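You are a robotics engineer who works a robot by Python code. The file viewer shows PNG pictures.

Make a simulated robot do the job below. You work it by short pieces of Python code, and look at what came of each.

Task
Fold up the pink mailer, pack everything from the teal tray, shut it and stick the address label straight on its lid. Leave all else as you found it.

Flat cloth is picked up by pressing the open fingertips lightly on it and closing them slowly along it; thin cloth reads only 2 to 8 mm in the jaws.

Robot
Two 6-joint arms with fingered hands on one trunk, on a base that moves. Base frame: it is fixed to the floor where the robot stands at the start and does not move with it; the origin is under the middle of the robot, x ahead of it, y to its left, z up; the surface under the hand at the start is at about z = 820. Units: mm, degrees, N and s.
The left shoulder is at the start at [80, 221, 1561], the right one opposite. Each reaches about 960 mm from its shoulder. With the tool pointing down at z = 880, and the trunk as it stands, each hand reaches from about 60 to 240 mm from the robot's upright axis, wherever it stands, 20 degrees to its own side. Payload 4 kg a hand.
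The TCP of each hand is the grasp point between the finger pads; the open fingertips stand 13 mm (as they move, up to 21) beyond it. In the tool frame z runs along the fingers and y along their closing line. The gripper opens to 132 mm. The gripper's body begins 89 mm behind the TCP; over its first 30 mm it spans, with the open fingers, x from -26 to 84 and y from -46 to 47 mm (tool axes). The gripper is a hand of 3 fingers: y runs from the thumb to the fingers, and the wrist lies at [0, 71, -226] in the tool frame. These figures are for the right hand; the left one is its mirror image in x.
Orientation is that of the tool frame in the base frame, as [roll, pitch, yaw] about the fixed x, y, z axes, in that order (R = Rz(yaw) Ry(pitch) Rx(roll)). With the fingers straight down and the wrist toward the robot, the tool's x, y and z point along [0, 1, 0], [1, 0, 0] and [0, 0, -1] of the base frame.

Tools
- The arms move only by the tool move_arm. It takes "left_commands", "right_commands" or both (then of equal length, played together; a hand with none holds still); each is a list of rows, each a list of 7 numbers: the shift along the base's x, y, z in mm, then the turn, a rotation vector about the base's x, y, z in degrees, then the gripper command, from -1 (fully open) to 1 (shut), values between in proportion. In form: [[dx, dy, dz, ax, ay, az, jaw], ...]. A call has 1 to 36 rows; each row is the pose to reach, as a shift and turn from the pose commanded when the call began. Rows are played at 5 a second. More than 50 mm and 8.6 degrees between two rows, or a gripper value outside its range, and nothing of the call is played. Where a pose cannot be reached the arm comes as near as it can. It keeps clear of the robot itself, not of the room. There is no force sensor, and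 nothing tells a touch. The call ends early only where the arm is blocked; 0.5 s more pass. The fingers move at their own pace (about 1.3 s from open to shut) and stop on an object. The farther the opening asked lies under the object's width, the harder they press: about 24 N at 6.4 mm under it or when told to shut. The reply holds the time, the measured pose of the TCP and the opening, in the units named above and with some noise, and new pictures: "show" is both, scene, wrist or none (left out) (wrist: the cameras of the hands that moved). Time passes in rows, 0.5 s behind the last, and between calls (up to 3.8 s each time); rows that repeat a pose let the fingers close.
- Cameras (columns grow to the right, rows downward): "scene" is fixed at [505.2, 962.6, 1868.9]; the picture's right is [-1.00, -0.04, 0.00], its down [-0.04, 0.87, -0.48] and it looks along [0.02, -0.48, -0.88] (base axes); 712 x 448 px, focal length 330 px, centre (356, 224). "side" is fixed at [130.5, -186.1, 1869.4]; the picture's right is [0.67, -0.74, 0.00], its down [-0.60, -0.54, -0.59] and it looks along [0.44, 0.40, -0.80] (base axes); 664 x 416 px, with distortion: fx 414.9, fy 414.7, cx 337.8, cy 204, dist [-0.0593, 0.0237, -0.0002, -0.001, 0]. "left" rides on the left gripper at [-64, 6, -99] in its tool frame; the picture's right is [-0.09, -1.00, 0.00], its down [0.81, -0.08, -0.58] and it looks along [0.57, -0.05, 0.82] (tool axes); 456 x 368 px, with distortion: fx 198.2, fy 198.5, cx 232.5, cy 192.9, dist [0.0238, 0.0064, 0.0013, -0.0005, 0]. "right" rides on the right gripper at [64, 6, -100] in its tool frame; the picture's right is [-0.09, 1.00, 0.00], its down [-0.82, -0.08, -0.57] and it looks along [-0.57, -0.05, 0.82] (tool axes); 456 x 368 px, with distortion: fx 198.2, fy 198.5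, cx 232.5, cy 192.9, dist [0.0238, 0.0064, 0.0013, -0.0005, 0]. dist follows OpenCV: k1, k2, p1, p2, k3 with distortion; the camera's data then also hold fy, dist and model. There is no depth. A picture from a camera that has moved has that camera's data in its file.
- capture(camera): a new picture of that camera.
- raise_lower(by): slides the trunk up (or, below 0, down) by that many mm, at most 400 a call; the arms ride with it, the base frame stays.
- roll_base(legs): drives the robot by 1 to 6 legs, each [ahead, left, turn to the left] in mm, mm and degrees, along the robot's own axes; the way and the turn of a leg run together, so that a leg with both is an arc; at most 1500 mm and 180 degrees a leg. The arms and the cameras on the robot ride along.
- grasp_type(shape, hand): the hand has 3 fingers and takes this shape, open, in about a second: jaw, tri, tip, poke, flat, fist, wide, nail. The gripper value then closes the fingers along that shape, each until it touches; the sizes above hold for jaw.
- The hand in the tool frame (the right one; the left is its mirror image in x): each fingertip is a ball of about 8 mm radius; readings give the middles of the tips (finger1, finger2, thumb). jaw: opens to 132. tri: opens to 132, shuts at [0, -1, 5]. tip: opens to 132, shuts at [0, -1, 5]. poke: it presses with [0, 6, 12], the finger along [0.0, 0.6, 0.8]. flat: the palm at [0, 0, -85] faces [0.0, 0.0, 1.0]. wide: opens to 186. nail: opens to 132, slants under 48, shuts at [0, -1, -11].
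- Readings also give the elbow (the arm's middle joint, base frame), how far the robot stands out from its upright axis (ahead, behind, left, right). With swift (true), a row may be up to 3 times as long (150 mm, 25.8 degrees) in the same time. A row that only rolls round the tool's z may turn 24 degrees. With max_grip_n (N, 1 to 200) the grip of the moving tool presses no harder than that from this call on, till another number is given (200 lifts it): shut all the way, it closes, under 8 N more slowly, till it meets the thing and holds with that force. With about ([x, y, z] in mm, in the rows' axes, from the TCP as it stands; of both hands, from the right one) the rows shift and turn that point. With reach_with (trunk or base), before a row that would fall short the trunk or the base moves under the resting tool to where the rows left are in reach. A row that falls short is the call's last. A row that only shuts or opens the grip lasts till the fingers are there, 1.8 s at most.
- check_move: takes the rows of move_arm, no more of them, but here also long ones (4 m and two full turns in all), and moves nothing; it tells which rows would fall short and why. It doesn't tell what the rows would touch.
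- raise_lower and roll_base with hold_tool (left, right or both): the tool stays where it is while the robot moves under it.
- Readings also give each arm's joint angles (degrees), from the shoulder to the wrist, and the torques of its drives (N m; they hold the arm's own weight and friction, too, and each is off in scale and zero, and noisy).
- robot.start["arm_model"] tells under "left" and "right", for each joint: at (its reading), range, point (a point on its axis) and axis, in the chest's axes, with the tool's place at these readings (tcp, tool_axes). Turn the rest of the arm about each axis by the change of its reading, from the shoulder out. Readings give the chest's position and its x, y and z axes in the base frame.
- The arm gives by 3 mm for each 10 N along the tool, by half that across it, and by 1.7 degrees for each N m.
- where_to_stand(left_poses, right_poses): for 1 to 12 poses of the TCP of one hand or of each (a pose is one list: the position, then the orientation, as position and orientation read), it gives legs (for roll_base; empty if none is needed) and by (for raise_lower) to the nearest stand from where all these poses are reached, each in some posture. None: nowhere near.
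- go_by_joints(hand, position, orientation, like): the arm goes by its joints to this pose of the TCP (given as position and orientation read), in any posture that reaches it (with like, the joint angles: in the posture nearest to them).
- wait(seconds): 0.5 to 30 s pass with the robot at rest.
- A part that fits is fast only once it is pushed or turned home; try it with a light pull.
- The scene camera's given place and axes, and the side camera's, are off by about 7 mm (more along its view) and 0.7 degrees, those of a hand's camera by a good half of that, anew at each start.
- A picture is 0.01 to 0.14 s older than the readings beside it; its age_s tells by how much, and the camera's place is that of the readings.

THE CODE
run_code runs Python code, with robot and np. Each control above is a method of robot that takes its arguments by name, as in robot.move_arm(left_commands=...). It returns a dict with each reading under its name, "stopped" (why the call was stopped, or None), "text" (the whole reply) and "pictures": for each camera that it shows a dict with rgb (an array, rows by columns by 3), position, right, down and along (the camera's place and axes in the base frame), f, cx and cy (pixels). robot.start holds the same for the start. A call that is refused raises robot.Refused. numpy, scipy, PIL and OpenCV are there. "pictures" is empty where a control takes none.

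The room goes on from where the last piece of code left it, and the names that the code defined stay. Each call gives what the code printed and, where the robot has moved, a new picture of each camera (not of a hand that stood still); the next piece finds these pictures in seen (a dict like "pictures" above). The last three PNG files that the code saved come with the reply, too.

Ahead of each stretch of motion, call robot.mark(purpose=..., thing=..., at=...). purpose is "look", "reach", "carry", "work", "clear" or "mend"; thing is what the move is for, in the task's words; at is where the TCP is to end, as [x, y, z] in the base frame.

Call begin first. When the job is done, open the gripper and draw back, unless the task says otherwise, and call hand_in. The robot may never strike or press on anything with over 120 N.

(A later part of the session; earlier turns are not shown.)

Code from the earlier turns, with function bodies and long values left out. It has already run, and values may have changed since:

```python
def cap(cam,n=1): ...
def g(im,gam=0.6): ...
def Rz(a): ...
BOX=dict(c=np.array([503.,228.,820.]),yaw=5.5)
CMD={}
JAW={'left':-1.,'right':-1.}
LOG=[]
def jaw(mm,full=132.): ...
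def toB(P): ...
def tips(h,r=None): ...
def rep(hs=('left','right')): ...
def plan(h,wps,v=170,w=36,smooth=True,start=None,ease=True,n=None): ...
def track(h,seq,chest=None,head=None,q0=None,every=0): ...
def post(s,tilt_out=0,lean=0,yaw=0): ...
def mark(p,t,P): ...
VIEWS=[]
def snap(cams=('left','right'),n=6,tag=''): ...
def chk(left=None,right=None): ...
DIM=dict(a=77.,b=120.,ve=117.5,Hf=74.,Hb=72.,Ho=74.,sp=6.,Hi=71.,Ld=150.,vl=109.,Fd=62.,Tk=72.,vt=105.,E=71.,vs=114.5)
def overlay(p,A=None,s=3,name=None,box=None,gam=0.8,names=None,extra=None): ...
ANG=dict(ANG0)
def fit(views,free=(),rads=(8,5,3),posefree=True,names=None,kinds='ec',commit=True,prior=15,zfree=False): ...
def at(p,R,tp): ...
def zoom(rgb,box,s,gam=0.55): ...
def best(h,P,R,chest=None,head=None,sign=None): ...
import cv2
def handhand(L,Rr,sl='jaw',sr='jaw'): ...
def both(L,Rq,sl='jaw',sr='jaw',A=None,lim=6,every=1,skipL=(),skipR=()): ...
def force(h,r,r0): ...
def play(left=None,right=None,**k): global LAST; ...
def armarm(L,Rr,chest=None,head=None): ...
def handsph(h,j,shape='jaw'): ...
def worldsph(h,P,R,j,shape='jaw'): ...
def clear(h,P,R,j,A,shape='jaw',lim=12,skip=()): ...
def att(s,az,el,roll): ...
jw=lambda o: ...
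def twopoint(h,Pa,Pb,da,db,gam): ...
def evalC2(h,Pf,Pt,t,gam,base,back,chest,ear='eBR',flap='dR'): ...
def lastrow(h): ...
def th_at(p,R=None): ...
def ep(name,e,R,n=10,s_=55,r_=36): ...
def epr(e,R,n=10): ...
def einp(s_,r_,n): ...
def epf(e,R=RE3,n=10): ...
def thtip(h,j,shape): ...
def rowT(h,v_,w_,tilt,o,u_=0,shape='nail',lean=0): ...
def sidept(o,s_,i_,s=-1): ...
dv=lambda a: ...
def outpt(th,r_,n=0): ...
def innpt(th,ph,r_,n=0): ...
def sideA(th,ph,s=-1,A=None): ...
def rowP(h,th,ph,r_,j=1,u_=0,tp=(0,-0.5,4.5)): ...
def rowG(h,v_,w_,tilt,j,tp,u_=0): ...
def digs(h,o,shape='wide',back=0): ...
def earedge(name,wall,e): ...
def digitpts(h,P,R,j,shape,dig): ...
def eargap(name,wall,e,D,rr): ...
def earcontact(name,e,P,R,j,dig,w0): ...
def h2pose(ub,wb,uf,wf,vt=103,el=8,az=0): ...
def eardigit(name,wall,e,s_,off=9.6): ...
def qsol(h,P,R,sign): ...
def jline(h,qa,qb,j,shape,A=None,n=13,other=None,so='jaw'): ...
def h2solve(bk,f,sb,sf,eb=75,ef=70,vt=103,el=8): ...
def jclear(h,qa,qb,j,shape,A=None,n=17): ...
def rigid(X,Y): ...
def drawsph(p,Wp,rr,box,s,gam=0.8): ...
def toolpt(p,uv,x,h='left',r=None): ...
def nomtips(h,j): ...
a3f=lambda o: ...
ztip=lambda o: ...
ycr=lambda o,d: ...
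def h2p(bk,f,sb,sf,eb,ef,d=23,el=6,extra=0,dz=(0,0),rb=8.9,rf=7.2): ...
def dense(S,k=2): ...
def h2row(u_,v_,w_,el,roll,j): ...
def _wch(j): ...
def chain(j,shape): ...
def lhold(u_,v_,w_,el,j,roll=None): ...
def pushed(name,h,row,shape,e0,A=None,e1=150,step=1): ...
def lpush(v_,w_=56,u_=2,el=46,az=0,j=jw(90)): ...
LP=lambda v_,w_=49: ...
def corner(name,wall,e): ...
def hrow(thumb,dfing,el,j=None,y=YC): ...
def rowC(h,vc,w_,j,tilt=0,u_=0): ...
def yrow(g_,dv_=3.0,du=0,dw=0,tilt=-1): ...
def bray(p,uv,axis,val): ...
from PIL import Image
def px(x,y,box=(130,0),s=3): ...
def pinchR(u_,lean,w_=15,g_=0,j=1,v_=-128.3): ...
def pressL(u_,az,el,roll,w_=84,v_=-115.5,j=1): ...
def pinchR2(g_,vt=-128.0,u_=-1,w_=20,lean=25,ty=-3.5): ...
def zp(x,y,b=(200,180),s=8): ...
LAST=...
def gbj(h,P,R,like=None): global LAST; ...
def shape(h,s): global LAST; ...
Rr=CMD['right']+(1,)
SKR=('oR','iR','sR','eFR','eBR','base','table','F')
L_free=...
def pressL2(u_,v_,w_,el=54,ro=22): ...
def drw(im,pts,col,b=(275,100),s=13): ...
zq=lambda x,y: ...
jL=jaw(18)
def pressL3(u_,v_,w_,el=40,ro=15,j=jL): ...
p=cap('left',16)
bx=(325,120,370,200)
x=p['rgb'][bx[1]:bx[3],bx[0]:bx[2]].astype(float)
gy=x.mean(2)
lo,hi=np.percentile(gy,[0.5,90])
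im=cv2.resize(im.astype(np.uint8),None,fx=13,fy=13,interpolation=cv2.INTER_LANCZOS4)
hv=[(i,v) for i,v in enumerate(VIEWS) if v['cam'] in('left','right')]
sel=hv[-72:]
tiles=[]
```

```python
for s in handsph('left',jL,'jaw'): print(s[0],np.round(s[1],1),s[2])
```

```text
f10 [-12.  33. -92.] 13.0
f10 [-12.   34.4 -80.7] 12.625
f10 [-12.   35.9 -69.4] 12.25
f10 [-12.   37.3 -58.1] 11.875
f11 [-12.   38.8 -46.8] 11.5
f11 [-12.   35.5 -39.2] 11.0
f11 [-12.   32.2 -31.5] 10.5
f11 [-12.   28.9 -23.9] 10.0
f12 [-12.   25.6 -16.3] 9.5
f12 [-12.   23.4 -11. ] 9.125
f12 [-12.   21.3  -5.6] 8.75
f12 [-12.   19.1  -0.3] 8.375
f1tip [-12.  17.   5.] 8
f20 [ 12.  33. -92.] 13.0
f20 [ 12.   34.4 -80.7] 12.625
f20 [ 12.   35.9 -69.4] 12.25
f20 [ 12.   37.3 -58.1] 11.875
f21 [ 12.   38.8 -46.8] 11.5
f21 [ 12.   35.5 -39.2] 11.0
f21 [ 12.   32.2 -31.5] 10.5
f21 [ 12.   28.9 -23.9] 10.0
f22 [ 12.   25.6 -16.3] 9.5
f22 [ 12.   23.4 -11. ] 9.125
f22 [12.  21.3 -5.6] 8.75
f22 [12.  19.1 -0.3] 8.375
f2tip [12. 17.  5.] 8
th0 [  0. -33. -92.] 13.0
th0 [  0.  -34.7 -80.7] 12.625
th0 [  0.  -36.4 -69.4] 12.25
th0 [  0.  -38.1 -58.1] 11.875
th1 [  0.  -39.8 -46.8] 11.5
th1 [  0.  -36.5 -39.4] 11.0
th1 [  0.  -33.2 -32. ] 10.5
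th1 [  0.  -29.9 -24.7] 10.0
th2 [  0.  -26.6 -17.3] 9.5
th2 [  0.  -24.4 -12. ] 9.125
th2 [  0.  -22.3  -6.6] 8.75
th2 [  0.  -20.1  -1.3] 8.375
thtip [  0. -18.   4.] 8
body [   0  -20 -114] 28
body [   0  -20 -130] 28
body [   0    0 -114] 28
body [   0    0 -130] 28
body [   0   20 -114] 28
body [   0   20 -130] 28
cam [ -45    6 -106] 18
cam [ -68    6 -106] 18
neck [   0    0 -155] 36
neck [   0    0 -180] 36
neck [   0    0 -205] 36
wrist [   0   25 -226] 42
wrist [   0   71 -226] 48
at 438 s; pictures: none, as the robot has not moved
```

```python
def digits(j):
    F,T=chain(j,'jaw'); return {'f1':np.c_[np.full(4,-12.),F],'f2':np.c_[np.full(4,12.),F],'th':np.c_[np.zeros(4),T]}
def densech(j):
    o=[]
    for nm,pts in digits(j).items():
        for k,(a,b,ra,rb) in enumerate(zip(pts,pts[1:],(13,11.5,9.5),(11.5,9.5,8))):
            for s in np.linspace(0,1,12): o.append((nm,k,a+(b-a)*s,ra+(rb-ra)*s))
    return o
DCH={o:densech(jaw(o)) for o in (2,18,35)}
def landing(o,R,v_tcp):
    """lower the hand onto the crest line (v=-115.3,w=74): returns tcp w, digit, link, point, normal, compliance"""
    D=DCH[o]; X=np.array([d[2] for d in D])@R.T; rr=np.array([d[3] for d in D]); dv_=X[:,1]+v_tcp+115.3
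    h=np.where(np.abs(dv_)<rr,74+np.sqrt(np.maximum(rr**2-dv_**2,0))-X[:,2],-1e3); i=h.argmax()
    dv2=dv_+7; h2=np.where(np.abs(dv2)<rr,70.5+np.sqrt(np.maximum(rr**2-dv2**2,0))-X[:,2],-1e3).max()
    ang=np.degrees(np.arcsin(np.clip(dv_[i]/rr[i],-1,1)))
    nm,k,pt,r_=D[i]; Fz=R.T@[0,0,1.]; J=digits(jaw(o))[nm]
    comp=sum(np.cross(pt-J[m],Fz)[0]**2 for m in range(k+1))
    return h[i],nm,k,X[i],ang,comp,h[i]-h2,max(abs(np.cross(pt-J[m],Fz)[0]) for m in range(k+1))
print(landing(18,att(1,0,35,12),-128.2))
rng=np.random.default_rng(0); res=[]
for it in range(5000):
    o=int(rng.choice([2,18,35])); el=rng.uniform(0,45); ro=rng.uniform(0,95); az=rng.uniform(-20,25); vt=rng.uniform(-165,-118); R=att(1,az,el,ro)
    w_,nm,k,X,ang,comp,g2,lev=landing(o,R,vt)
    if w_<0 or abs(ang)>10 or comp>3500 or g2<2.2: continue
    # flat enough: same result 3 mm to either side
    if any(abs(landing(o,R,vt+d_)[4])>14 for d_ in (-4,4)): continue
    for ut in (30,40,50):
        L=(*at([ut,vt,w_-3],R,[0,0,0]),jaw(o)); hh=handhand(L,Rr)[0]
        if hh<6: continue
        if clear('left',*L,ANG,'jaw',-4,('eFR','eBR','oR','sR','iR')): continue
        m,q=best('left',*L[:2]); aa=armarm(L,Rr)
        if m>5 and aa>100: res.append((round(comp),round(lev),o,round(el),round(ro),round(az),ut,round(vt),nm,k,round(ang),hh,aa,round(q[5]),round(m))); break
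res.sort()
for r_ in res[:25]: print(r_)
```

```text
(97.76279296350359, 'th', 2, array([  4.07,  10.86, -15.74]), -14.25346463588179, 9391.853818288813, 2.599284173658617, 81.53253788265887)
(1063, 33, 2, 2, 38, -2, 30, -164, 'th', 0, 8, 6, 106, 37, 32)
(1081, 32, 2, 16, 52, 4, 40, -159, 'th', 1, 0, 8, 106, -24, 37)
(1103, 33, 2, 17, 48, 6, 40, -161, 'th', 1, 9, 7, 101, -26, 46)
(1281, 35, 35, 25, 35, -2, 30, -165, 'th', 1, 0, 7, 102, -45, 50)
(1449, 36, 2, 27, 50, 0, 30, -154, 'th', 1, -8, 6, 103, -34, 51)
(1579, 39, 18, 12, 44, 5, 40, -157, 'th', 1, 2, 9, 106, -28, 45)
(1600, 39, 2, 13, 46, -2, 30, -153, 'th', 1, 6, 6, 111, 33, 41)
(1658, 40, 18, 19, 40, 6, 40, -159, 'th', 1, 6, 7, 101, -34, 50)
(1682, 40, 18, 18, 40, -1, 30, -157, 'th', 1, 2, 6, 106, -37, 47)
(1900, 42, 35, 29, 28, -3, 30, -162, 'th', 1, -3, 8, 103, -53, 52)
(2081, 44, 2, 18, 45, 7, 40, -152, 'th', 1, 0, 9, 106, -28, 49)
(2091, 44, 2, 26, 39, 1, 30, -153, 'th', 1, 6, 8, 103, -41, 51)
(2202, 45, 18, 28, 28, -2, 30, -160, 'th', 1, -9, 9, 103, -51, 51)
(2226, 45, 35, 25, 24, -3, 30, -161, 'th', 1, 0, 10, 106, -54, 50)
(2309, 44, 35, 26, 39, 7, 40, -155, 'th', 1, -6, 8, 101, -41, 55)
(2318, 46, 18, 29, 32, 2, 40, -157, 'th', 1, -7, 8, 106, -49, 52)
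(2323, 47, 2, 28, 26, -3, 30, -157, 'th', 1, 8, 11, 105, -53, 49)
(2326, 46, 18, 19, 38, 3, 40, -153, 'th', 1, 1, 14, 111, -38, 48)
(2362, 46, 18, 18, 38, 2, 30, -152, 'th', 1, 4, 6, 106, -38, 49)
(2476, 48, 18, 18, 36, 3, 40, -154, 'th', 1, -2, 13, 110, -39, 48)
(2511, 47, 35, 18, 36, 3, 30, -153, 'th', 1, 4, 6, 105, -40, 52)
(2522, 48, 35, 18, 23, 2, 30, -159, 'th', 1, 5, 6, 102, -49, 51)
(2606, 48, 18, 29, 33, 2, 30, -154, 'th', 1, -2, 7, 101, -48, 54)
(2739, 49, 2, 21, 43, 11, 40, -148, 'th', 1, -4, 7, 102, -30, 53)
(2759, 50, 18, 21, 35, 7, 40, -153, 'th', 1, -4, 9, 104, -39, 52)
at 438 s; pictures: none, as the robot has not moved
```

```python
DCH[10]=densech(jaw(10))
for el,ro,az,ut,vt in [(17,44,4,39,-158),(15,44,4,40,-158),(15,46,5,41,-157),(13,44,4,40,-158),(14,42,3,40,-159)]:
    R=att(1,az,el,ro); ld=landing(10,R,vt); w_=ld[0]
    L=(*at([ut,vt,w_-5],R,[0,0,0]),jaw(10)); Lc=(*at([ut,vt,w_-35],R,[0,0,0]),jaw(10)); Lh=(*at([ut,vt,w_+8],R,[0,0,0]),jaw(10))
    print((el,ro,az,ut,vt),round(w_),ld[1:3],np.round(ld[3]),[round(landing(10,R,vt+d_)[4]) for d_ in (-8,-4,0,4,8)],round(ld[5]),'| hh',handhand(Lh,Rr),handhand(L,Rr),handhand(Lc,Rr),'aa',armarm(L,Rr),armarm(Lc,Rr),np.round(best('left',*L[:2],sign=-1)[1]))
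    print('     ',clear('left',*L,ANG,'jaw',8,('eFR','eBR','oR','sR','iR')))
```

```text
(17, 44, 4, 39, -158) 96 ('th', 1) [ 20.  45. -12.] [2, 8, 14, 4, 11] 1394 | hh (11, 'cam', 'f20') (11, 'f10', 'body') (-1, 'f10', 'f20') aa 105 109 [ -25.   10.    0.   59.   39.  -30. -115.]
      body/lid:-0 th1/lid:0 th1/dR:1 th0/lid:2 th1/Bk:2 th0/Bk:4
(15, 44, 4, 40, -158) 98 ('th', 1) [ 20.  45. -13.] [14, 5, 11, 2, 8] 1421 | hh (11, 'cam', 'f20') (11, 'cam', 'f20') (0, 'f10', 'f20') aa 106 110 [ -24.   11.    0.   58.   44.  -29. -120.]
      body/lid:-1 th1/lid:-1 th1/dR:0 th0/lid:0 th1/Bk:1 th0/Bk:3 neck/lid:7 th0/dR:7
(15, 46, 5, 41, -157) 97 ('th', 1) [ 19.  42. -12.] [6, 12, 3, 9, 15] 1515 | hh (11, 'cam', 'f20') (10, 'f10', 'f20') (-2, 'f10', 'f20') aa 106 111 [ -25.   10.    0.   58.   45.  -27. -121.]
      th1/lid:-2 body/lid:-0 th1/Bk:-0 th0/lid:-0 th1/dR:-0 th0/Bk:3 th0/dR:8
(13, 44, 4, 40, -158) 100 ('th', 1) [ 20.  44. -15.] [11, 3, 9, 15, 6] 1445 | hh (10, 'cam', 'f20') (11, 'cam', 'f20') (0, 'f10', 'f20') aa 107 112 [ -24.   11.    0.   56.   50.  -29. -124.]
      body/lid:-1 th1/lid:-1 th1/dR:0 th1/Bk:0 th0/lid:0 th0/Bk:3 th0/dR:7 neck/lid:7
(14, 42, 3, 40, -159) 100 ('th', 1) [ 20.  44. -15.] [6, 12, 4, 10, 16] 1530 | hh (10, 'cam', 'f20') (11, 'cam', 'f20') (2, 'f10', 'f20') aa 108 111 [ -24.   12.    0.   57.   46.  -31. -120.]
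      body/lid:-2 th1/lid:-1 th1/dR:-0 th0/lid:0 th1/Bk:1 th0/Bk:3 neck/lid:5 th0/dR:6
at 438 s; pictures: none, as the robot has not moved
```

```python
Rk=att(1,4,16,43); wk=landing(10,Rk,-158)[0]; print(wk)
def pressK(dw,u_=37,v_=-158): return (*at([u_,v_,wk+dw],Rk,[0,0,0]),jaw(10))
W=[(*pressL3(35,-121,90,35,13)[:2],jL,90),(*at([35,-142,wk+8],att(1,2,25,28),[0,0,0]),jaw(14)),(*pressK(7)[:2],jaw(10))]
S=plan('left',W,v=110,ease=False)+[pressK(d_) for d_ in (1,-4,-9,-13,-16)]
for s in S:
    pb=toB(s[0]); R=Rz(-BOX['yaw'])@s[1]; print(np.round(pb),round(pb[2]-landing(10 if s[2]>jaw(14) else 18,R,pb[1])[0],1),handhand(s,Rr),armarm(s,Rr),clear('left',*s,ANG,'jaw',3,('eFR','eBR','oR','sR','iR')))
if chk(S,None):
    mark('work','pink mailer, press the right wall\'s top',S[-1][0])
    r=play(S,None); rep(); print(force('left',LAST,L_free))
    V=snap(('left','right'),3)
    Image.fromarray(zoom(V['right']['rgb'],(160,170,330,345),5,0.7)).save('z.png')
```

```text
97.47491113591768
[  31. -127.  103.] 5.3 (24, 'f11', 'body') 125 
[  31. -128.  107.] 9.4 (24, 'f12', 'body') 125 
[  33. -133.  106.] 9.1 (22, 'f11', 'body') 122 
[  35. -140.  106.] 8.3 (21, 'f11', 'body') 118 
[  36. -146.  105.] 10.1 (18, 'f11', 'body') 113 
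[  36. -152.  105.] 8.6 (14, 'f11', 'body') 109 
[  37. -158.  104.] 7.0 (10, 'f11', 'body') 105 body/lid:2 th1/lid:3
[  37. -158.   98.] 1.0 (9, 'f11', 'body') 104 body/lid:2 th1/lid:3
[  37. -158.   93.] -4.0 (9, 'f11', 'body') 104 body/lid:2 th1/lid:3
[  37. -158.   88.] -9.0 (8, 'f10', 'f20') 104 body/lid:2 th1/lid:3 th1/Bk:3
[  37. -158.   84.] -13.0 (7, 'f10', 'f20') 104 body/lid:2
[  37. -158.   81.] -16.0 (5, 'f10', 'f20') 104 body/lid:2
check: ok
t 441.0 stopped None chest [41.6, 201.3, 1542.0]
left tcpB [  42.7 -156.4   99.8] err [ 5.7  1.6 18.3] [ 1.3 -1.8  2.2] open 7.8 jaw
   tips tool [[-11.5, 12.8, 5.7], [11.2, 13.3, 6.0], [0.1, -8.0, 1.9]] 
   tips box [[26.3, -164.1, 99.0], [42.5, -167.3, 114.6], [48.4, -155.9, 93.9]]
   q [-25.9, 9.2, 0.0, 62.4, 33.8, -29.3, -108.6] tau [0.35, -6.22, -1.46, -10.71, -3.98, -1.7, -0.97]
right tcpB [   1.1 -122.    23.6] err [ 0.6 -0.3  2.7] [ 0.1 -0.6 -0.5] open 7.4 jaw
   tips tool [[12.5, 16.2, 4.1], [-12.3, 13.8, 3.9], [0.1, -6.4, 3.9]] 
   tips box [[-9.0, -106.2, 14.5], [13.3, -107.7, 25.4], [2.9, -128.4, 20.0]]
   q [-30.0, -2.6, 0.0, 78.9, -46.8, -81.5, -42.5] tau [-2.12, 3.9, 0.63, 4.97, 0.86, -0.96, -0.68]
[  2.8   3.1 -36.1]
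at 441 s; pictures: scene, right, left, side, z.png
```

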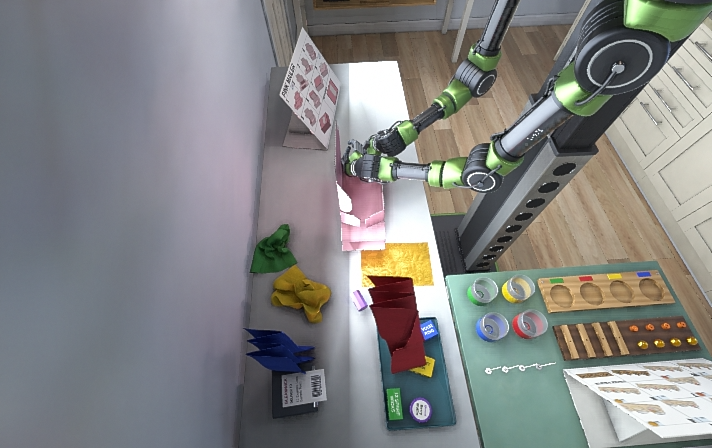

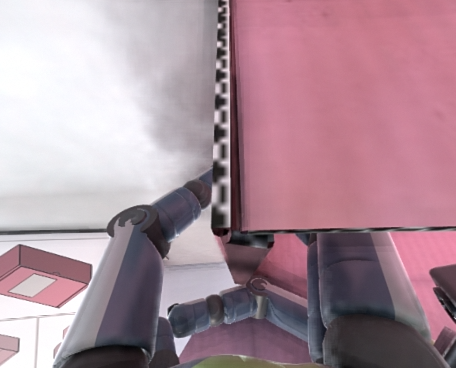

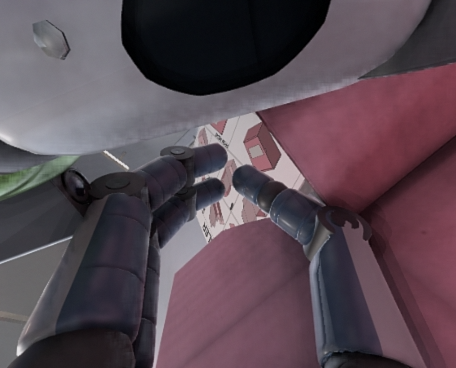

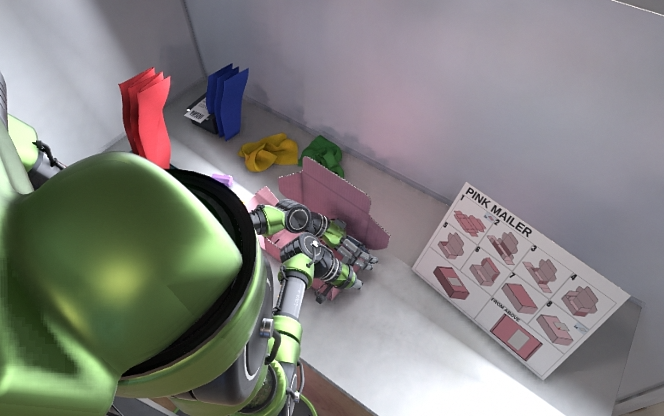

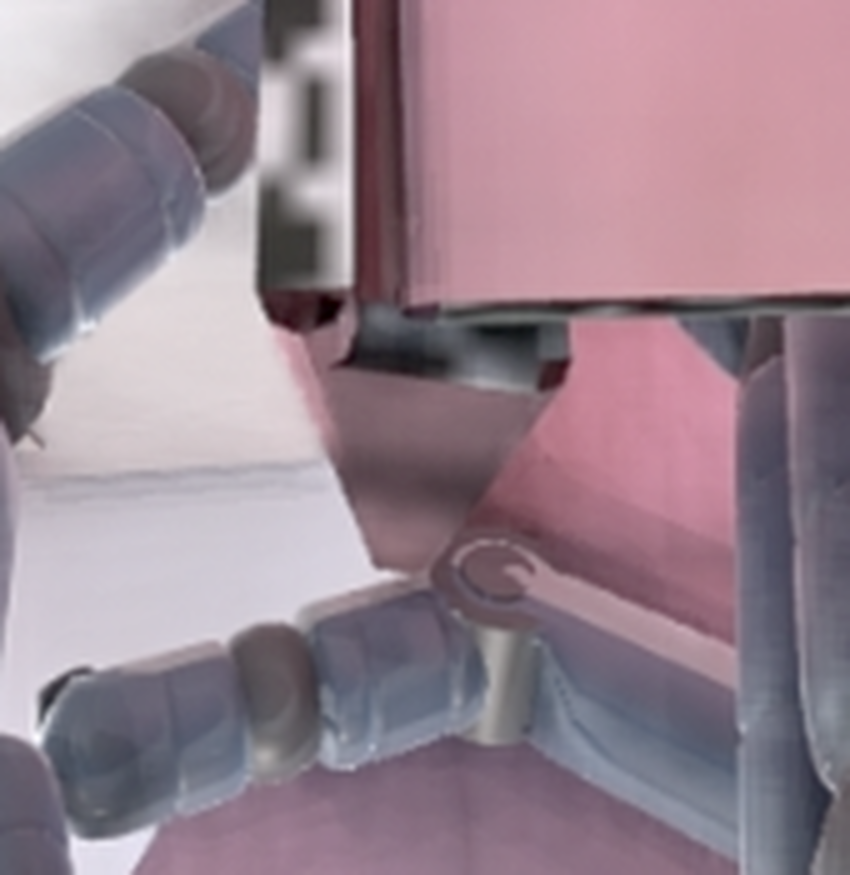

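```python
S=[pressK(-8,36),pressK(1,35),pressK(9,34)]
mark('clear','pink mailer, top of the right wall',S[-1][0])
r=play(S,None); rep(); print(force('left',LAST,L_free))
V=snap(('left','right'),3)
Image.fromarray(zoom(V['right']['rgb'],(160,170,330,345),5,0.7)).save('z.png')
```

```text
t 442.2 stopped None chest [47.4, 201.4, 1540.1]
left tcpB [  35.1 -157.8  107.9] err [1.1 0.2 1.4] [ 0.6 -0.5  0.2] open 16.2 jaw
   tips tool [[-11.5, 12.8, 5.7], [11.2, 13.3, 6.0], [0.2, -27.5, 7.3]] 
   tips box [[18.5, -164.9, 107.6], [34.9, -168.5, 122.8], [54.3, -157.7, 86.9]]
   q [-25.7, 7.8, 0.0, 66.0, 34.6, -33.0, -109.0] tau [-0.89, 9.18, -1.57, 5.4, 0.07, 0.13, -0.1]
right tcpB [   1.4 -122.1   21.1] err [ 0.9 -0.4  0.2] [-0.1 -0.2 -0.1] open 7.4 jaw
   tips tool [[12.5, 16.2, 4.1], [-12.3, 14.7, 3.5], [0.7, -4.6, 3.0]] 
   tips box [[-8.9, -106.3, 12.0], [13.3, -106.8, 23.1], [2.2, -126.6, 18.1]]
   q [-30.3, -3.0, 0.0, 79.4, -46.8, -81.8, -42.7] tau [-0.65, 8.15, 0.52, 7.04, -1.06, -0.26, 0.15]
[-5.8  7.8  2. ]
at 442 s; pictures: scene, left, side, z.png
```

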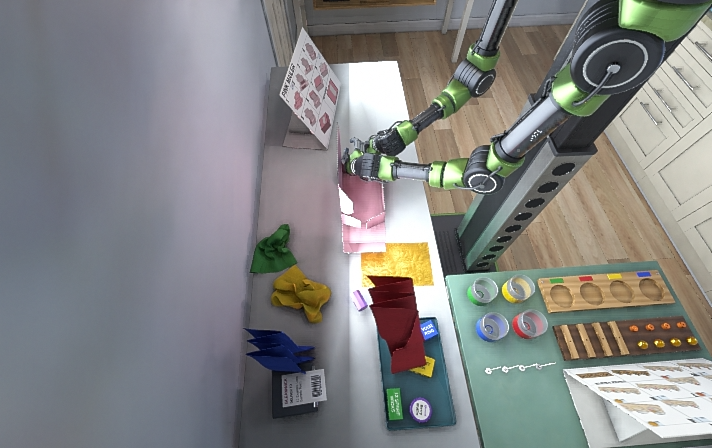

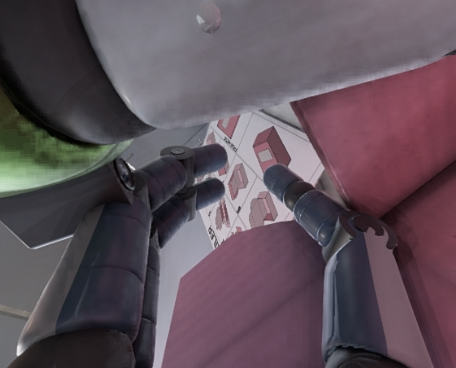

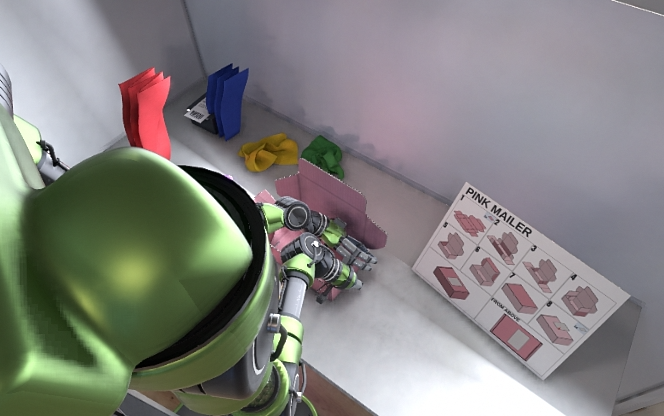

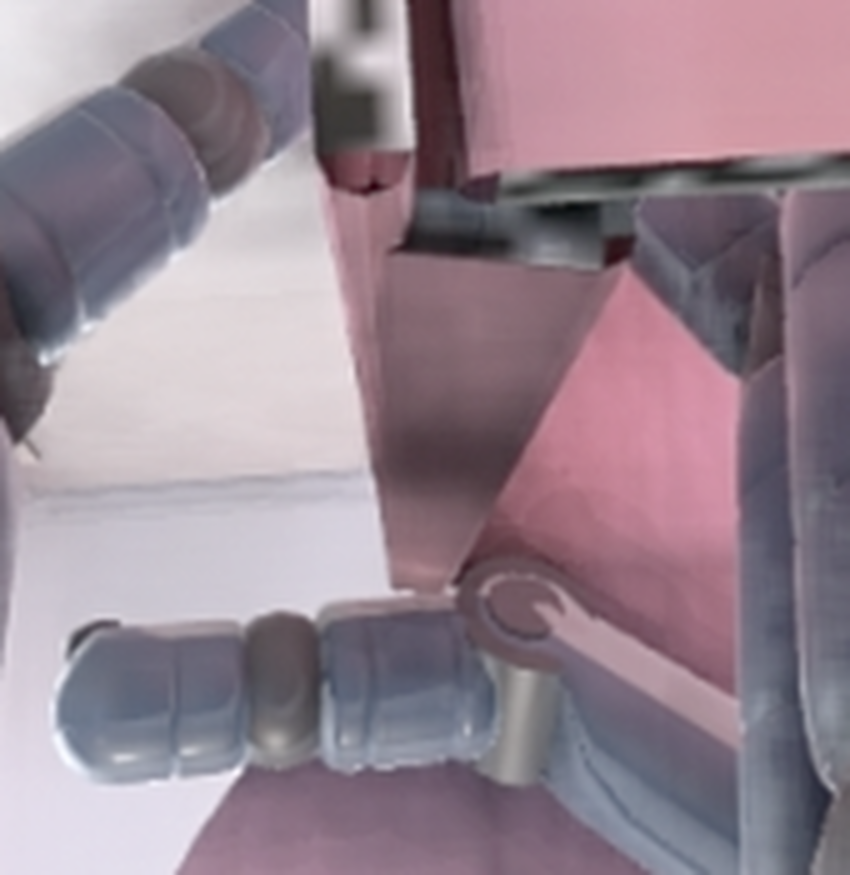

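```python
Pc,Rc=CMD['right']; d=Rz(BOX['yaw'])@np.array([0,4.,2])
S=[(Pc+d,Rc,jaw(34))]
mark('clear','pink mailer, right wall',S[-1][0])
r=play(None,S); rep()
V=snap(('left','right'),3)
Image.fromarray(zoom(V['right']['rgb'],(160,130,350,345),4.5,0.7)).save('z.png')
```

```text
t 443.7 stopped None chest [48.0, 201.3, 1541.0]
left tcpB [  32.7 -156.7  107.5] err [-1.3  1.3  1. ] [0.  0.3 0.2] open 10.1 jaw
   tips tool [[-11.5, 12.8, 5.7], [11.2, 13.3, 6.0], [0.1, -14.0, 4.4]] 
   tips box [[16.1, -163.8, 107.5], [32.7, -167.3, 122.5], [42.4, -157.4, 96.5]]
   q [-25.5, 7.8, 0.0, 65.5, 36.0, -33.3, -110.0] tau [-1.82, 11.57, -1.5, 6.84, 0.5, 0.48, -0.05]
right tcpB [   1.  -118.3   23.4] err [ 0.5 -0.6  0.5] [-0.1 -0.1 -0.1] open 36.0 jaw
   tips tool [[12.1, 24.9, 5.3], [-11.9, 24.6, 4.4], [-0.3, -26.0, 3.6]] 
   tips box [[-8.8, -93.8, 13.4], [12.5, -93.2, 24.4], [4.0, -144.2, 20.3]]
   q [-30.9, -2.8, 0.0, 79.6, -46.7, -82.6, -42.5] tau [-1.3, 9.09, 0.57, 7.13, -0.71, -0.2, 0.11]
at 444 s; pictures: scene, right, left, side, z.png
```

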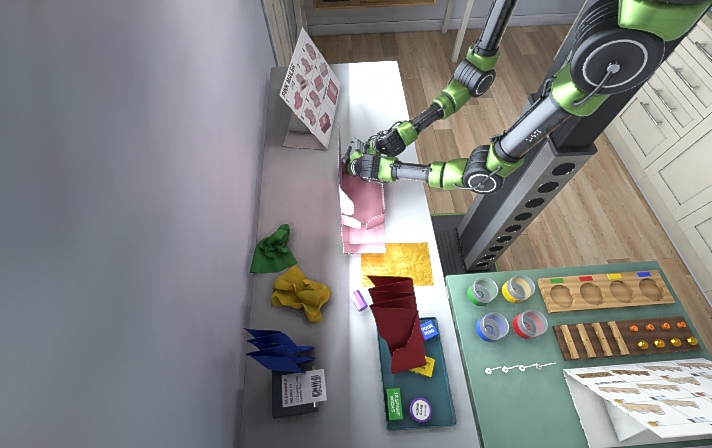

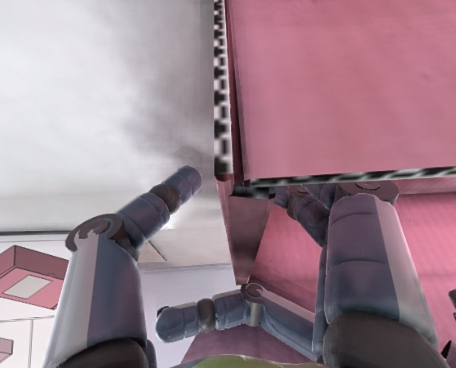

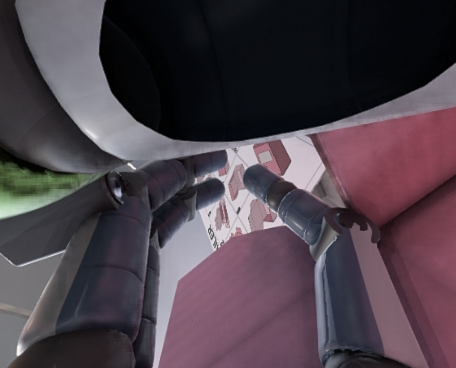

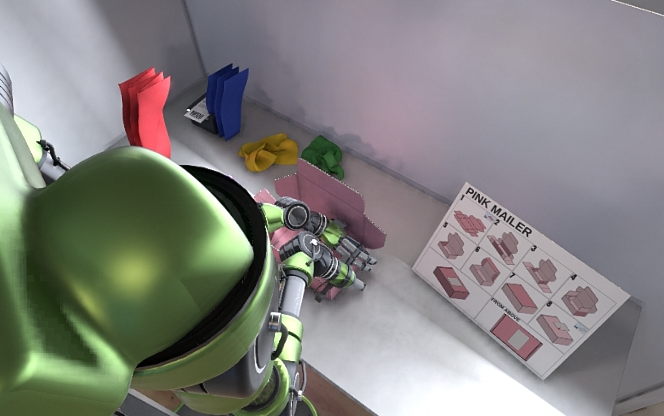

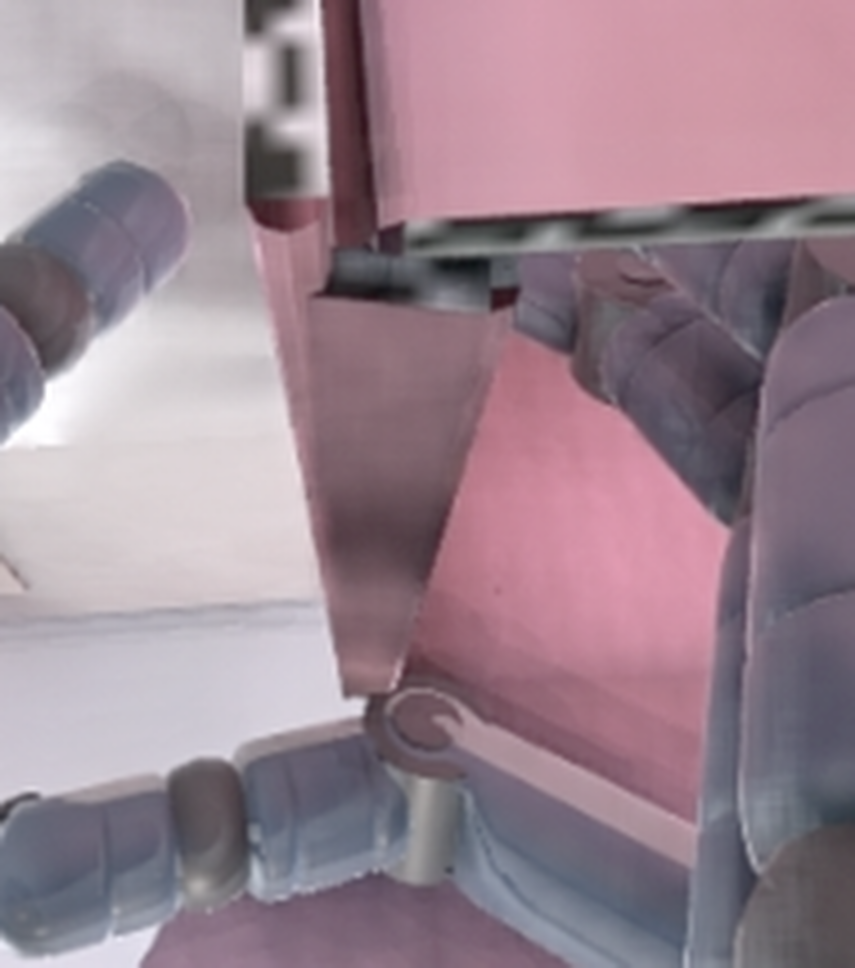

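```python
V=snap(('left','scene','side'),6)
overlay(V['left'],ANG,4,'o.png',(280,100,456,300),0.6,names=['iR','sR','Bk','base'])
overlay(V['scene'],ANG,7,'o2.png',(320,120,440,295),0.9)
```

```text
at 444 s; pictures: o.png, o2.png
```

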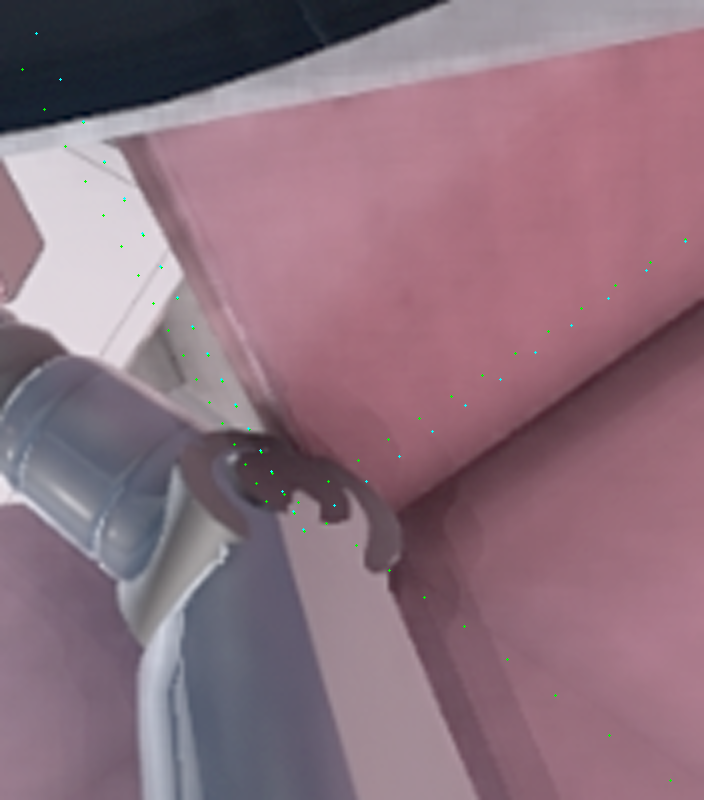

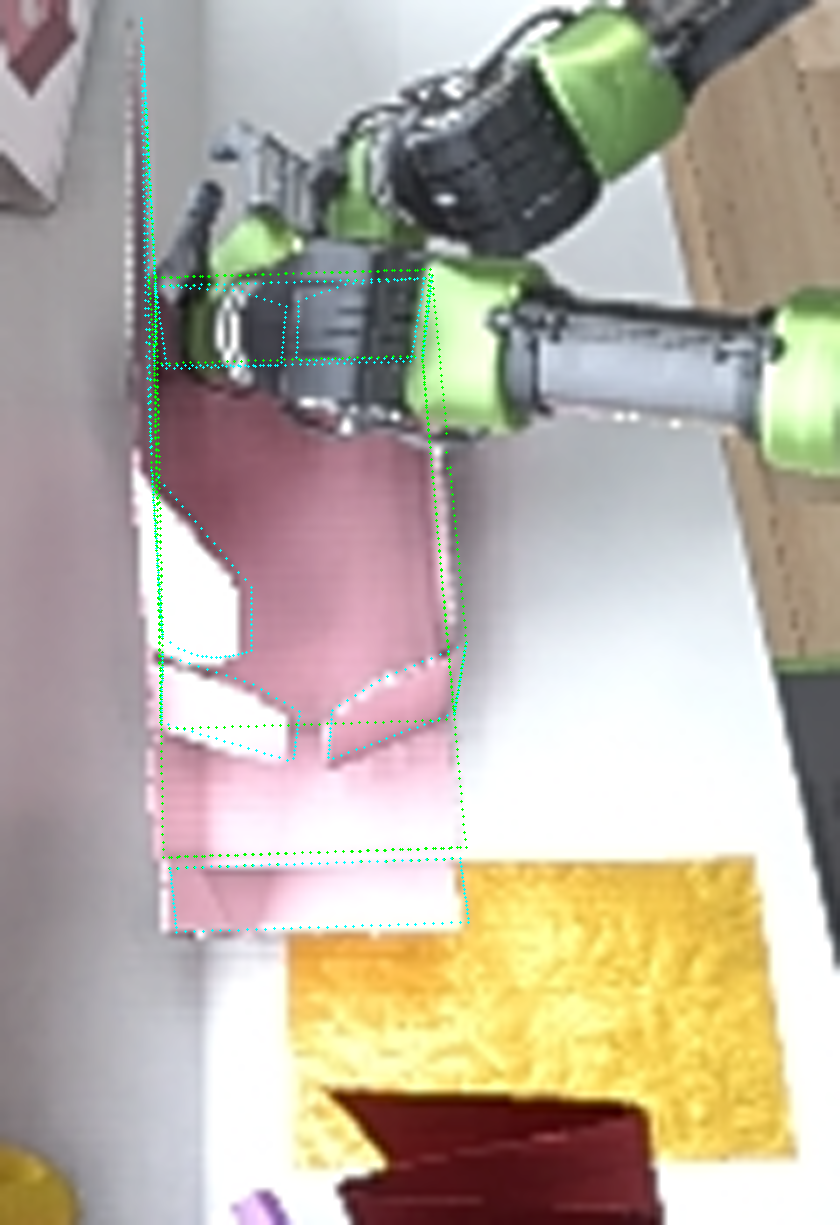

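```python
for v_,w_,t_ in [(262,10.8,60),(228,10.8,62),(205,10.8,65),(196,13,68),(188,19,74),(181,26,77),(162,40,76),(143,49,74),(130,53,72),(129,55,50),(129,55,35),(129,53,20),(129,48,7),(129,41,0)]:
    s=rowT('left',v_,w_,t_,44,shape='jaw'); nm,pb,rr=worldsph('left',*s)
    print((v_,w_,t_),[(n,list(np.round(x[1:]))) for n,x in zip(nm,pb) if n in('f1tip','thtip')])
for r in LOG[-60:-12]:
    print(r['t'],[list(np.round(toB(t))[1:]) for t in tips('right',r)][1:],r['right_opening'],r['right_shape'])
```

```text
(262, 10.8, 60) [('f1tip', [231.0, 63.0]), ('thtip', [262.0, 11.0])]
(228, 10.8, 62) [('f1tip', [198.0, 64.0]), ('thtip', [228.0, 11.0])]
(205, 10.8, 65) [('f1tip', [178.0, 66.0]), ('thtip', [205.0, 11.0])]
(196, 13, 68) [('f1tip', [172.0, 69.0]), ('thtip', [196.0, 13.0])]
(188, 19, 74) [('f1tip', [170.0, 77.0]), ('thtip', [188.0, 19.0])]
(181, 26, 77) [('f1tip', [166.0, 85.0]), ('thtip', [181.0, 26.0])]
(162, 40, 76) [('f1tip', [146.0, 99.0]), ('thtip', [162.0, 40.0])]
(143, 49, 74) [('f1tip', [125.0, 107.0]), ('thtip', [143.0, 49.0])]
(130, 53, 72) [('f1tip', [110.0, 111.0]), ('thtip', [130.0, 53.0])]
(129, 55, 50) [('f1tip', [89.0, 101.0]), ('thtip', [129.0, 55.0])]
(129, 55, 35) [('f1tip', [78.0, 89.0]), ('thtip', [129.0, 55.0])]
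(129, 53, 20) [('f1tip', [71.0, 73.0]), ('thtip', [129.0, 53.0])]
(129, 48, 7) [('f1tip', [68.0, 54.0]), ('thtip', [129.0, 48.0])]
(129, 41, 0) [('f1tip', [68.0, 40.0]), ('thtip', [129.0, 41.0])]
251.6 [[-74.0, 80.0], [-116.0, 49.0]] 41.1 nail
254.2 [[-252.0, 39.0], [-309.0, 18.0]] 41.5 nail
256.2 [[-241.0, 30.0], [-303.0, 8.0]] 45.6 nail
259.2 [[-181.0, 103.0], [-239.0, 81.0]] 42.0 nail
262.2 [[-190.0, 147.0], [-261.0, 30.0]] 131.9 nail
266.3 [[-234.0, 150.0], [-287.0, 12.0]] 132.0 nail
268.5 [[-150.0, 196.0], [-203.0, 56.0]] 131.9 nail
269.4 [[-150.0, 196.0], [-203.0, 56.0]] 131.9 jaw
277.1 [[-210.0, 56.0], [-236.0, 48.0]] 18.8 jaw
278.8 [[-192.0, 61.0], [-208.0, 56.0]] 14.1 jaw
281.2 [[-122.0, 129.0], [-139.0, 125.0]] 14.1 jaw
282.3 [[-102.0, 132.0], [-120.0, 127.0]] 15.0 jaw
284.8 [[-191.0, 186.0], [-239.0, 148.0]] 44.0 jaw
287.2 [[-189.0, 186.0], [-238.0, 149.0]] 43.2 jaw
291.6 [[-189.0, 186.0], [-238.0, 149.0]] 43.2 jaw
292.5 [[-189.0, 186.0], [-238.0, 149.0]] 43.2 jaw
294.6 [[-189.0, 186.0], [-238.0, 149.0]] 43.2 jaw
296.8 [[-189.0, 186.0], [-238.0, 149.0]] 43.2 jaw
298.6 [[-189.0, 186.0], [-238.0, 149.0]] 43.2 jaw
301.8 [[-189.0, 186.0], [-238.0, 149.0]] 43.2 jaw
303.9 [[-189.0, 186.0], [-238.0, 149.0]] 43.2 jaw
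306.1 [[-190.0, 186.0], [-238.0, 148.0]] 43.2 jaw
308.9 [[-263.0, 127.0], [-286.0, 70.0]] 43.2 jaw
311.3 [[-257.0, 64.0], [-290.0, 12.0]] 43.2 jaw
313.9 [[-161.0, 86.0], [-178.0, 28.0]] 44.6 jaw
315.6 [[-104.0, 108.0], [-125.0, 50.0]] 45.0 jaw
318.2 [[-211.0, 91.0], [-227.0, 32.0]] 44.0 jaw
322.5 [[1.0, 36.0], [-52.0, 11.0]] 42.6 jaw
325.2 [[3.0, 38.0], [-53.0, 11.0]] 44.5 jaw
329.1 [[4.0, 38.0], [-52.0, 11.0]] 44.5 jaw
331.3 [[4.0, 37.0], [-52.0, 10.0]] 44.6 jaw
333.0 [[4.0, 38.0], [-52.0, 11.0]] 44.9 jaw
336.2 [[-208.0, 98.0], [-224.0, 38.0]] 44.5 jaw
338.1 [[-106.0, 111.0], [-128.0, 53.0]] 44.3 jaw
340.5 [[-82.0, 101.0], [-123.0, 55.0]] 44.4 jaw
343.3 [[-63.0, 43.0], [-125.0, 44.0]] 44.5 jaw
349.9 [[-82.0, 38.0], [-130.0, 40.0]] 33.9 jaw
358.4 [[-82.0, 38.0], [-130.0, 40.0]] 33.9 jaw
368.8 [[-81.0, 35.0], [-125.0, 40.0]] 30.4 jaw
396.7 [[-84.0, 37.0], [-124.0, 41.0]] 28.2 jaw
398.1 [[-91.0, 40.0], [-122.0, 41.0]] 25.5 jaw
400.0 [[-96.0, 32.0], [-123.0, 34.0]] 22.3 jaw
401.1 [[-100.0, 18.0], [-125.0, 19.0]] 22.4 jaw
402.0 [[-95.0, 18.0], [-125.0, 18.0]] 27.0 jaw
404.6 [[-103.0, 13.0], [-123.0, 16.0]] 15.4 jaw
406.4 [[-82.0, 14.0], [-139.0, 16.0]] 41.0 jaw
407.9 [[-86.0, 22.0], [-123.0, 17.0]] 19.2 jaw
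409.8 [[-103.0, 23.0], [-125.0, 20.0]] 14.5 jaw
at 444 s; pictures: none, as the robot has not moved
```

```python
Rr=CMD['right']+(JAW['right'],)
ANG.update(sR=82,iR=98)
W=[(*at([32,-120,113],att(1,4,22,36),[0,0,0]),jaw(10)),(*at([12,-30,128],att(1,8,36,22),[0,0,0]),jaw(10)),(*at([-22,75,135],att(1,14,46,10),[0,0,0]),jaw(10))]
S=plan('left',W,v=170)
both(S,None,'jaw','jaw',None,8,skipR=SKR); print([armarm(s,Rr) for s in S]); track('left',S)
if chk(S,None):
    mark('reach','pink mailer, left dust flap',S[-1][0])
    r=play(S,None); rep(('left',))
    V=snap(('left','scene','side'),5)
    fit([V['left'],V['scene'],V['side']],free=('F','Bk','lid','dL','eFL','eBL','sL','iL','iR','tuck','dR'),rads=(7,5,3))
    overlay(V['left'],ANG,2.5,'o.png',None,0.7)
```

```text
hand-hand min (11, 'f11', 'body') row 0 of 9
  left 0 body/lid:6 th1/lid:7
[110, 131, 143, 144, 151, 163, 179, 199, 209]
left 9 rows, margin 25.8 max step 9.5 end [ -6.  -6. 103.   2. -89. -78.]
check: ok
t 445.9 stopped None chest [47.9, 201.1, 1541.6]
left tcpB [-20.5  74.5 133.9] err [ 1.5 -0.5 -1.1] [-0.3  0.1  0.1] open 10.1 jaw
   tips tool [[-11.5, 12.8, 5.7], [11.2, 13.3, 6.0], [0.1, -14.0, 4.4]] 
   tips box [[-30.8, 60.0, 137.3], [-8.4, 62.2, 140.1], [-19.8, 81.8, 121.1]]
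   q [-6.5, -6.3, 0.0, 103.2, 2.2, -89.3, -77.6] tau [-1.87, 6.87, -1.45, 7.16, 0.09, 0.1, -0.17]
fit n [221, 35, 326] med 0.24 c [519.58 256.24 822.  ] yaw 4.39 {'F': 90.4, 'Bk': 92.0, 'lid': -2.0, 'dL': 42.7, 'eFL': 71.7, 'eBL': 69.8, 'sL': 1.4, 'iL': 39.6, 'iR': 104.6, 'tuck': 0.5, 'dR': -1.0}
at 446 s; pictures: scene, left, side, o.png
```

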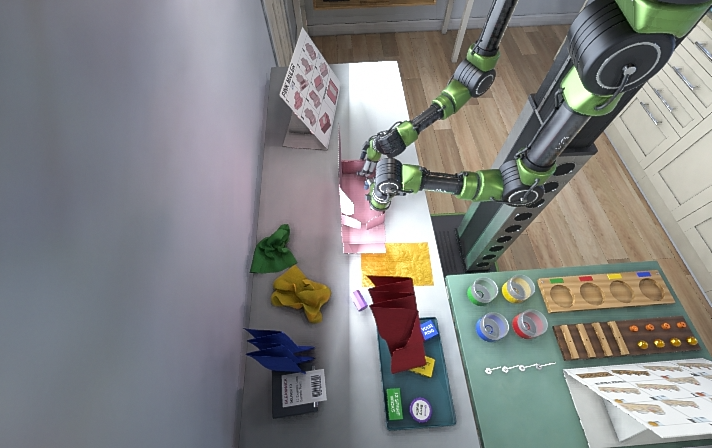

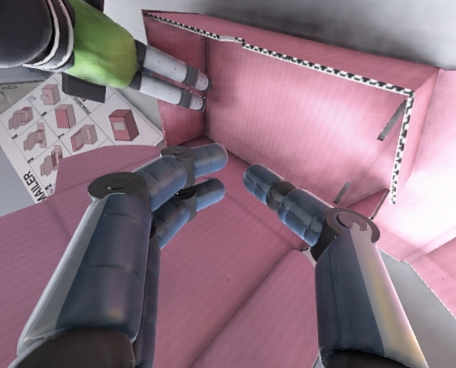

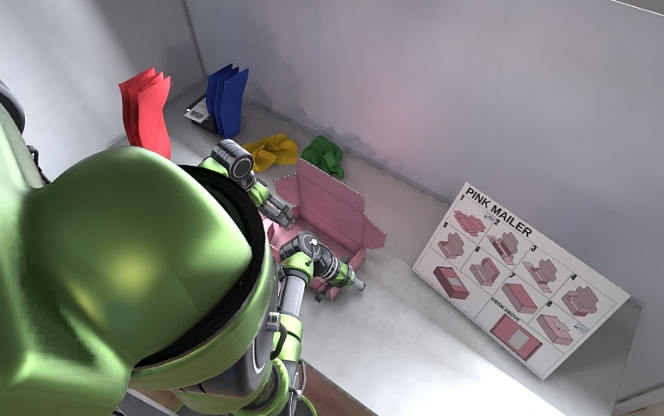

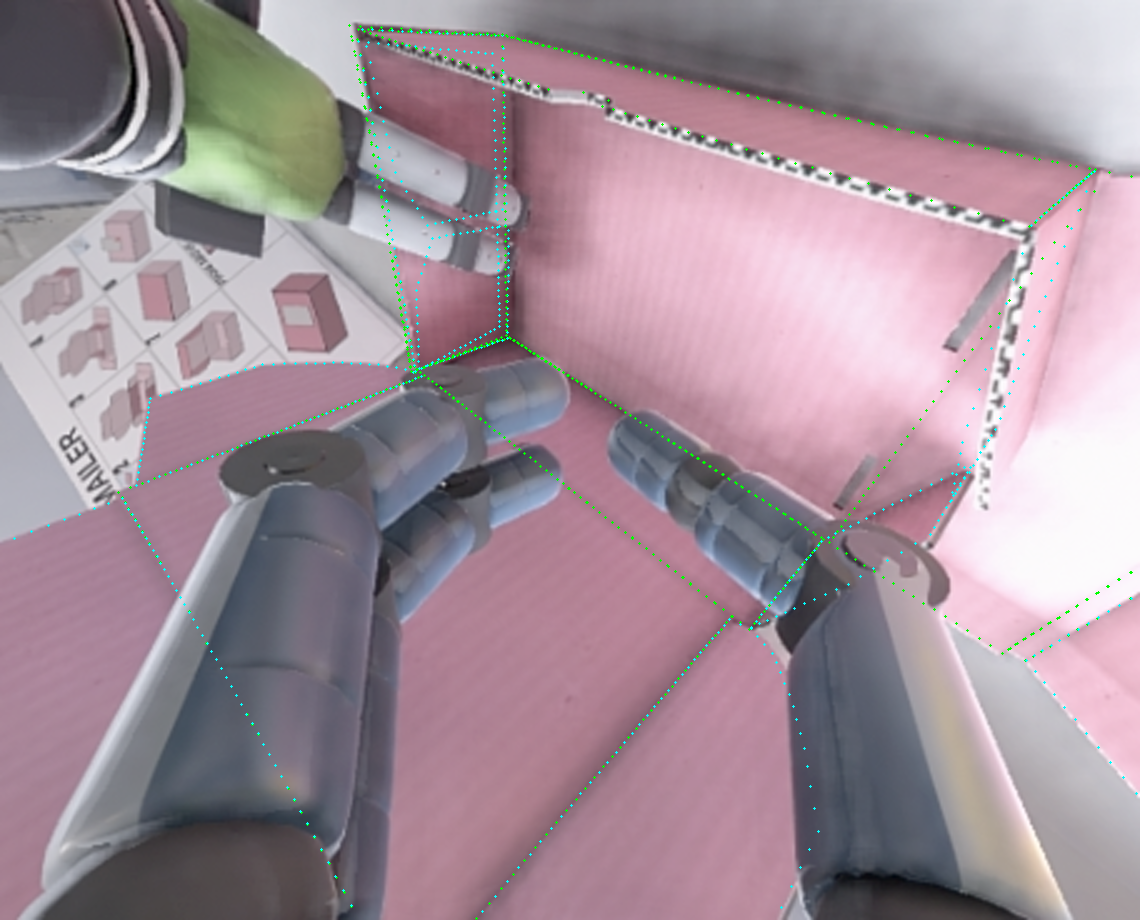

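```python
ANG.update(sR=82,iR=98,oR=90)
THL=np.array([0,-14.,4.4])
def pinL(w_): return (*at([-42,186,w_],post(1,20,12,90),THL),jaw(10))
FR=np.array([0,48.,6.5])   # between the right fingertips at opening 80
def hookR(v_,w_,tilt=17,u_=0): return (*at([u_,v_,w_],post(-1,tilt,0,90),FR),jaw(80))
for s in (hookR(154,90),hookR(154,46),hookR(116,44),hookR(116,38)):
    nm,pb,rr=worldsph('right',*s); print([(n,list(np.round(x))) for n,x in zip(nm,pb) if 'tip' in n],clear('right',*s,ANG,'jaw',14),handhand(pinL(9.5),s),armarm(pinL(9.5),s),round(best('right',*s[:2],sign=-1)[0]))
print(clear('left',*pinL(9.5),ANG,'jaw',14),round(best('left',*pinL(9.5)[:2],sign=-1)[0]))
WL=[(*at([-40,165,115],post(1,30,5,90),THL),jaw(10)),(*pinL(55)[:2],jaw(10)),(*pinL(14)[:2],jaw(10)),(*pinL(3)[:2],jaw(10),40)]
SL=plan('left',WL,v=170)
Pc,Rc=CMD['right']
WR=[(Pc-Rc[:,2]*45+[0,0,4],Rc,jaw(38)),(*at([-22,-112,100],post(-1,2,20,90),[0,0,0]),jaw(50)),(*at([-10,0,102],post(-1,11,8,90),[0,0,0]),jaw(75)),(*hookR(135,104,17,-2)[:2],jaw(80)),(*hookR(155,85)[:2],jaw(80),120),(*hookR(155,46)[:2],jaw(80),110)]
SR=plan('right',WR,v=190)
print(len(SL),len(SR)); both(SL,SR,'jaw','jaw',None,9)
N=max(len(SL),len(SR)); print([armarm(SL[min(i,len(SL)-1)],SR[min(i,len(SR)-1)]) for i in range(N)]); track('left',SL); track('right',SR); chk(SL,SR)
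```

```text
[('f1tip', [-12.0, 154.0, 91.0]), ('f2tip', [12.0, 154.0, 91.0]), ('thtip', [0.0, 61.0, 64.0])] f21/dL:11 (13, 'f20', 'f1tip') 136 16
[('f1tip', [-12.0, 154.0, 47.0]), ('f2tip', [12.0, 154.0, 47.0]), ('thtip', [0.0, 61.0, 20.0])] f22/eBL:1 f2tip/eBL:2 f12/eFL:3 f1tip/eFL:4 f11/eFL:11 thtip/base:11 f21/eBL:11 thtip/table:12 f12/eBL:12 f1tip/eBL:13 f22/eFL:14 (6, 'f22', 'f1tip') 120 25
[('f1tip', [-12.0, 116.0, 45.0]), ('f2tip', [12.0, 116.0, 45.0]), ('thtip', [-0.0, 23.0, 18.0])] thtip/base:9 thtip/table:10 th2/base:13 f1tip/eFL:14 f12/eFL:14 (32, 'f21', 'f12') 146 24
[('f1tip', [-12.0, 116.0, 39.0]), ('f2tip', [12.0, 116.0, 39.0]), ('thtip', [-0.0, 23.0, 12.0])] thtip/base:3 thtip/table:4 th2/base:7 th2/table:9 f1tip/eFL:14 f12/eFL:14 (32, 'f21', 'f12') 146 25
thtip/oL:0 thtip/table:2 thtip/sL:4 th2/oL:4 th2/sL:5 th2/table:6 f1tip/oL:6 th1/iL:8 f1tip/table:8 th2/iL:8 thtip/iL:9 f2tip/oL:11 f12/oL:12 f2tip/table:13 f12/table:13 f21/eFL:14 th0/iL:14 42
8 12
hand-hand min (7, 'f21', 'f1tip') row 11 of 12
  left 5 thtip/oL:7 thtip/table:8
  left 6 thtip/oL:-4 thtip/table:-3 th2/oL:-1 th2/sL:1 thtip/sL:1 th2/table:1 f1tip/oL:2 f1tip/table:3 th1/iL:4 th2/iL:5 f2tip/oL:6 thtip/iL:7 f12/oL:7 f2tip/table:8 f12/table:8
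  left 7 thtip/oL:-6 thtip/table:-5 th2/oL:-2 th2/sL:-1 th2/table:-1 f1tip/oL:-0 thtip/sL:-0 f1tip/table:1 th1/iL:3 th2/iL:3 f2tip/oL:5 f12/oL:5 f2tip/table:6 thtip/iL:6 f12/table:7 th0/iL:9
  right 0 f1tip/iR:8
  right 3 thtip/sR:7 thtip/iR:9
  right 10 f2tip/eBL:4 f1tip/eFL:6 f22/eBL:6 f12/eFL:7
  right 11 f22/eBL:2 f2tip/eBL:3 f12/eFL:4 f1tip/eFL:5
[231, 265, 256, 228, 190, 181, 169, 158, 146, 133, 124, 121]
left 8 rows, margin 20.8 max step 7.7 end [ -5.  -8.  87. -22. -72. -75.]
right 12 rows, margin 10.6 max step 8.4 end [-40.  28.  46. -17. -90. -46.]
check: ok
at 446 s; pictures: scene, side
```

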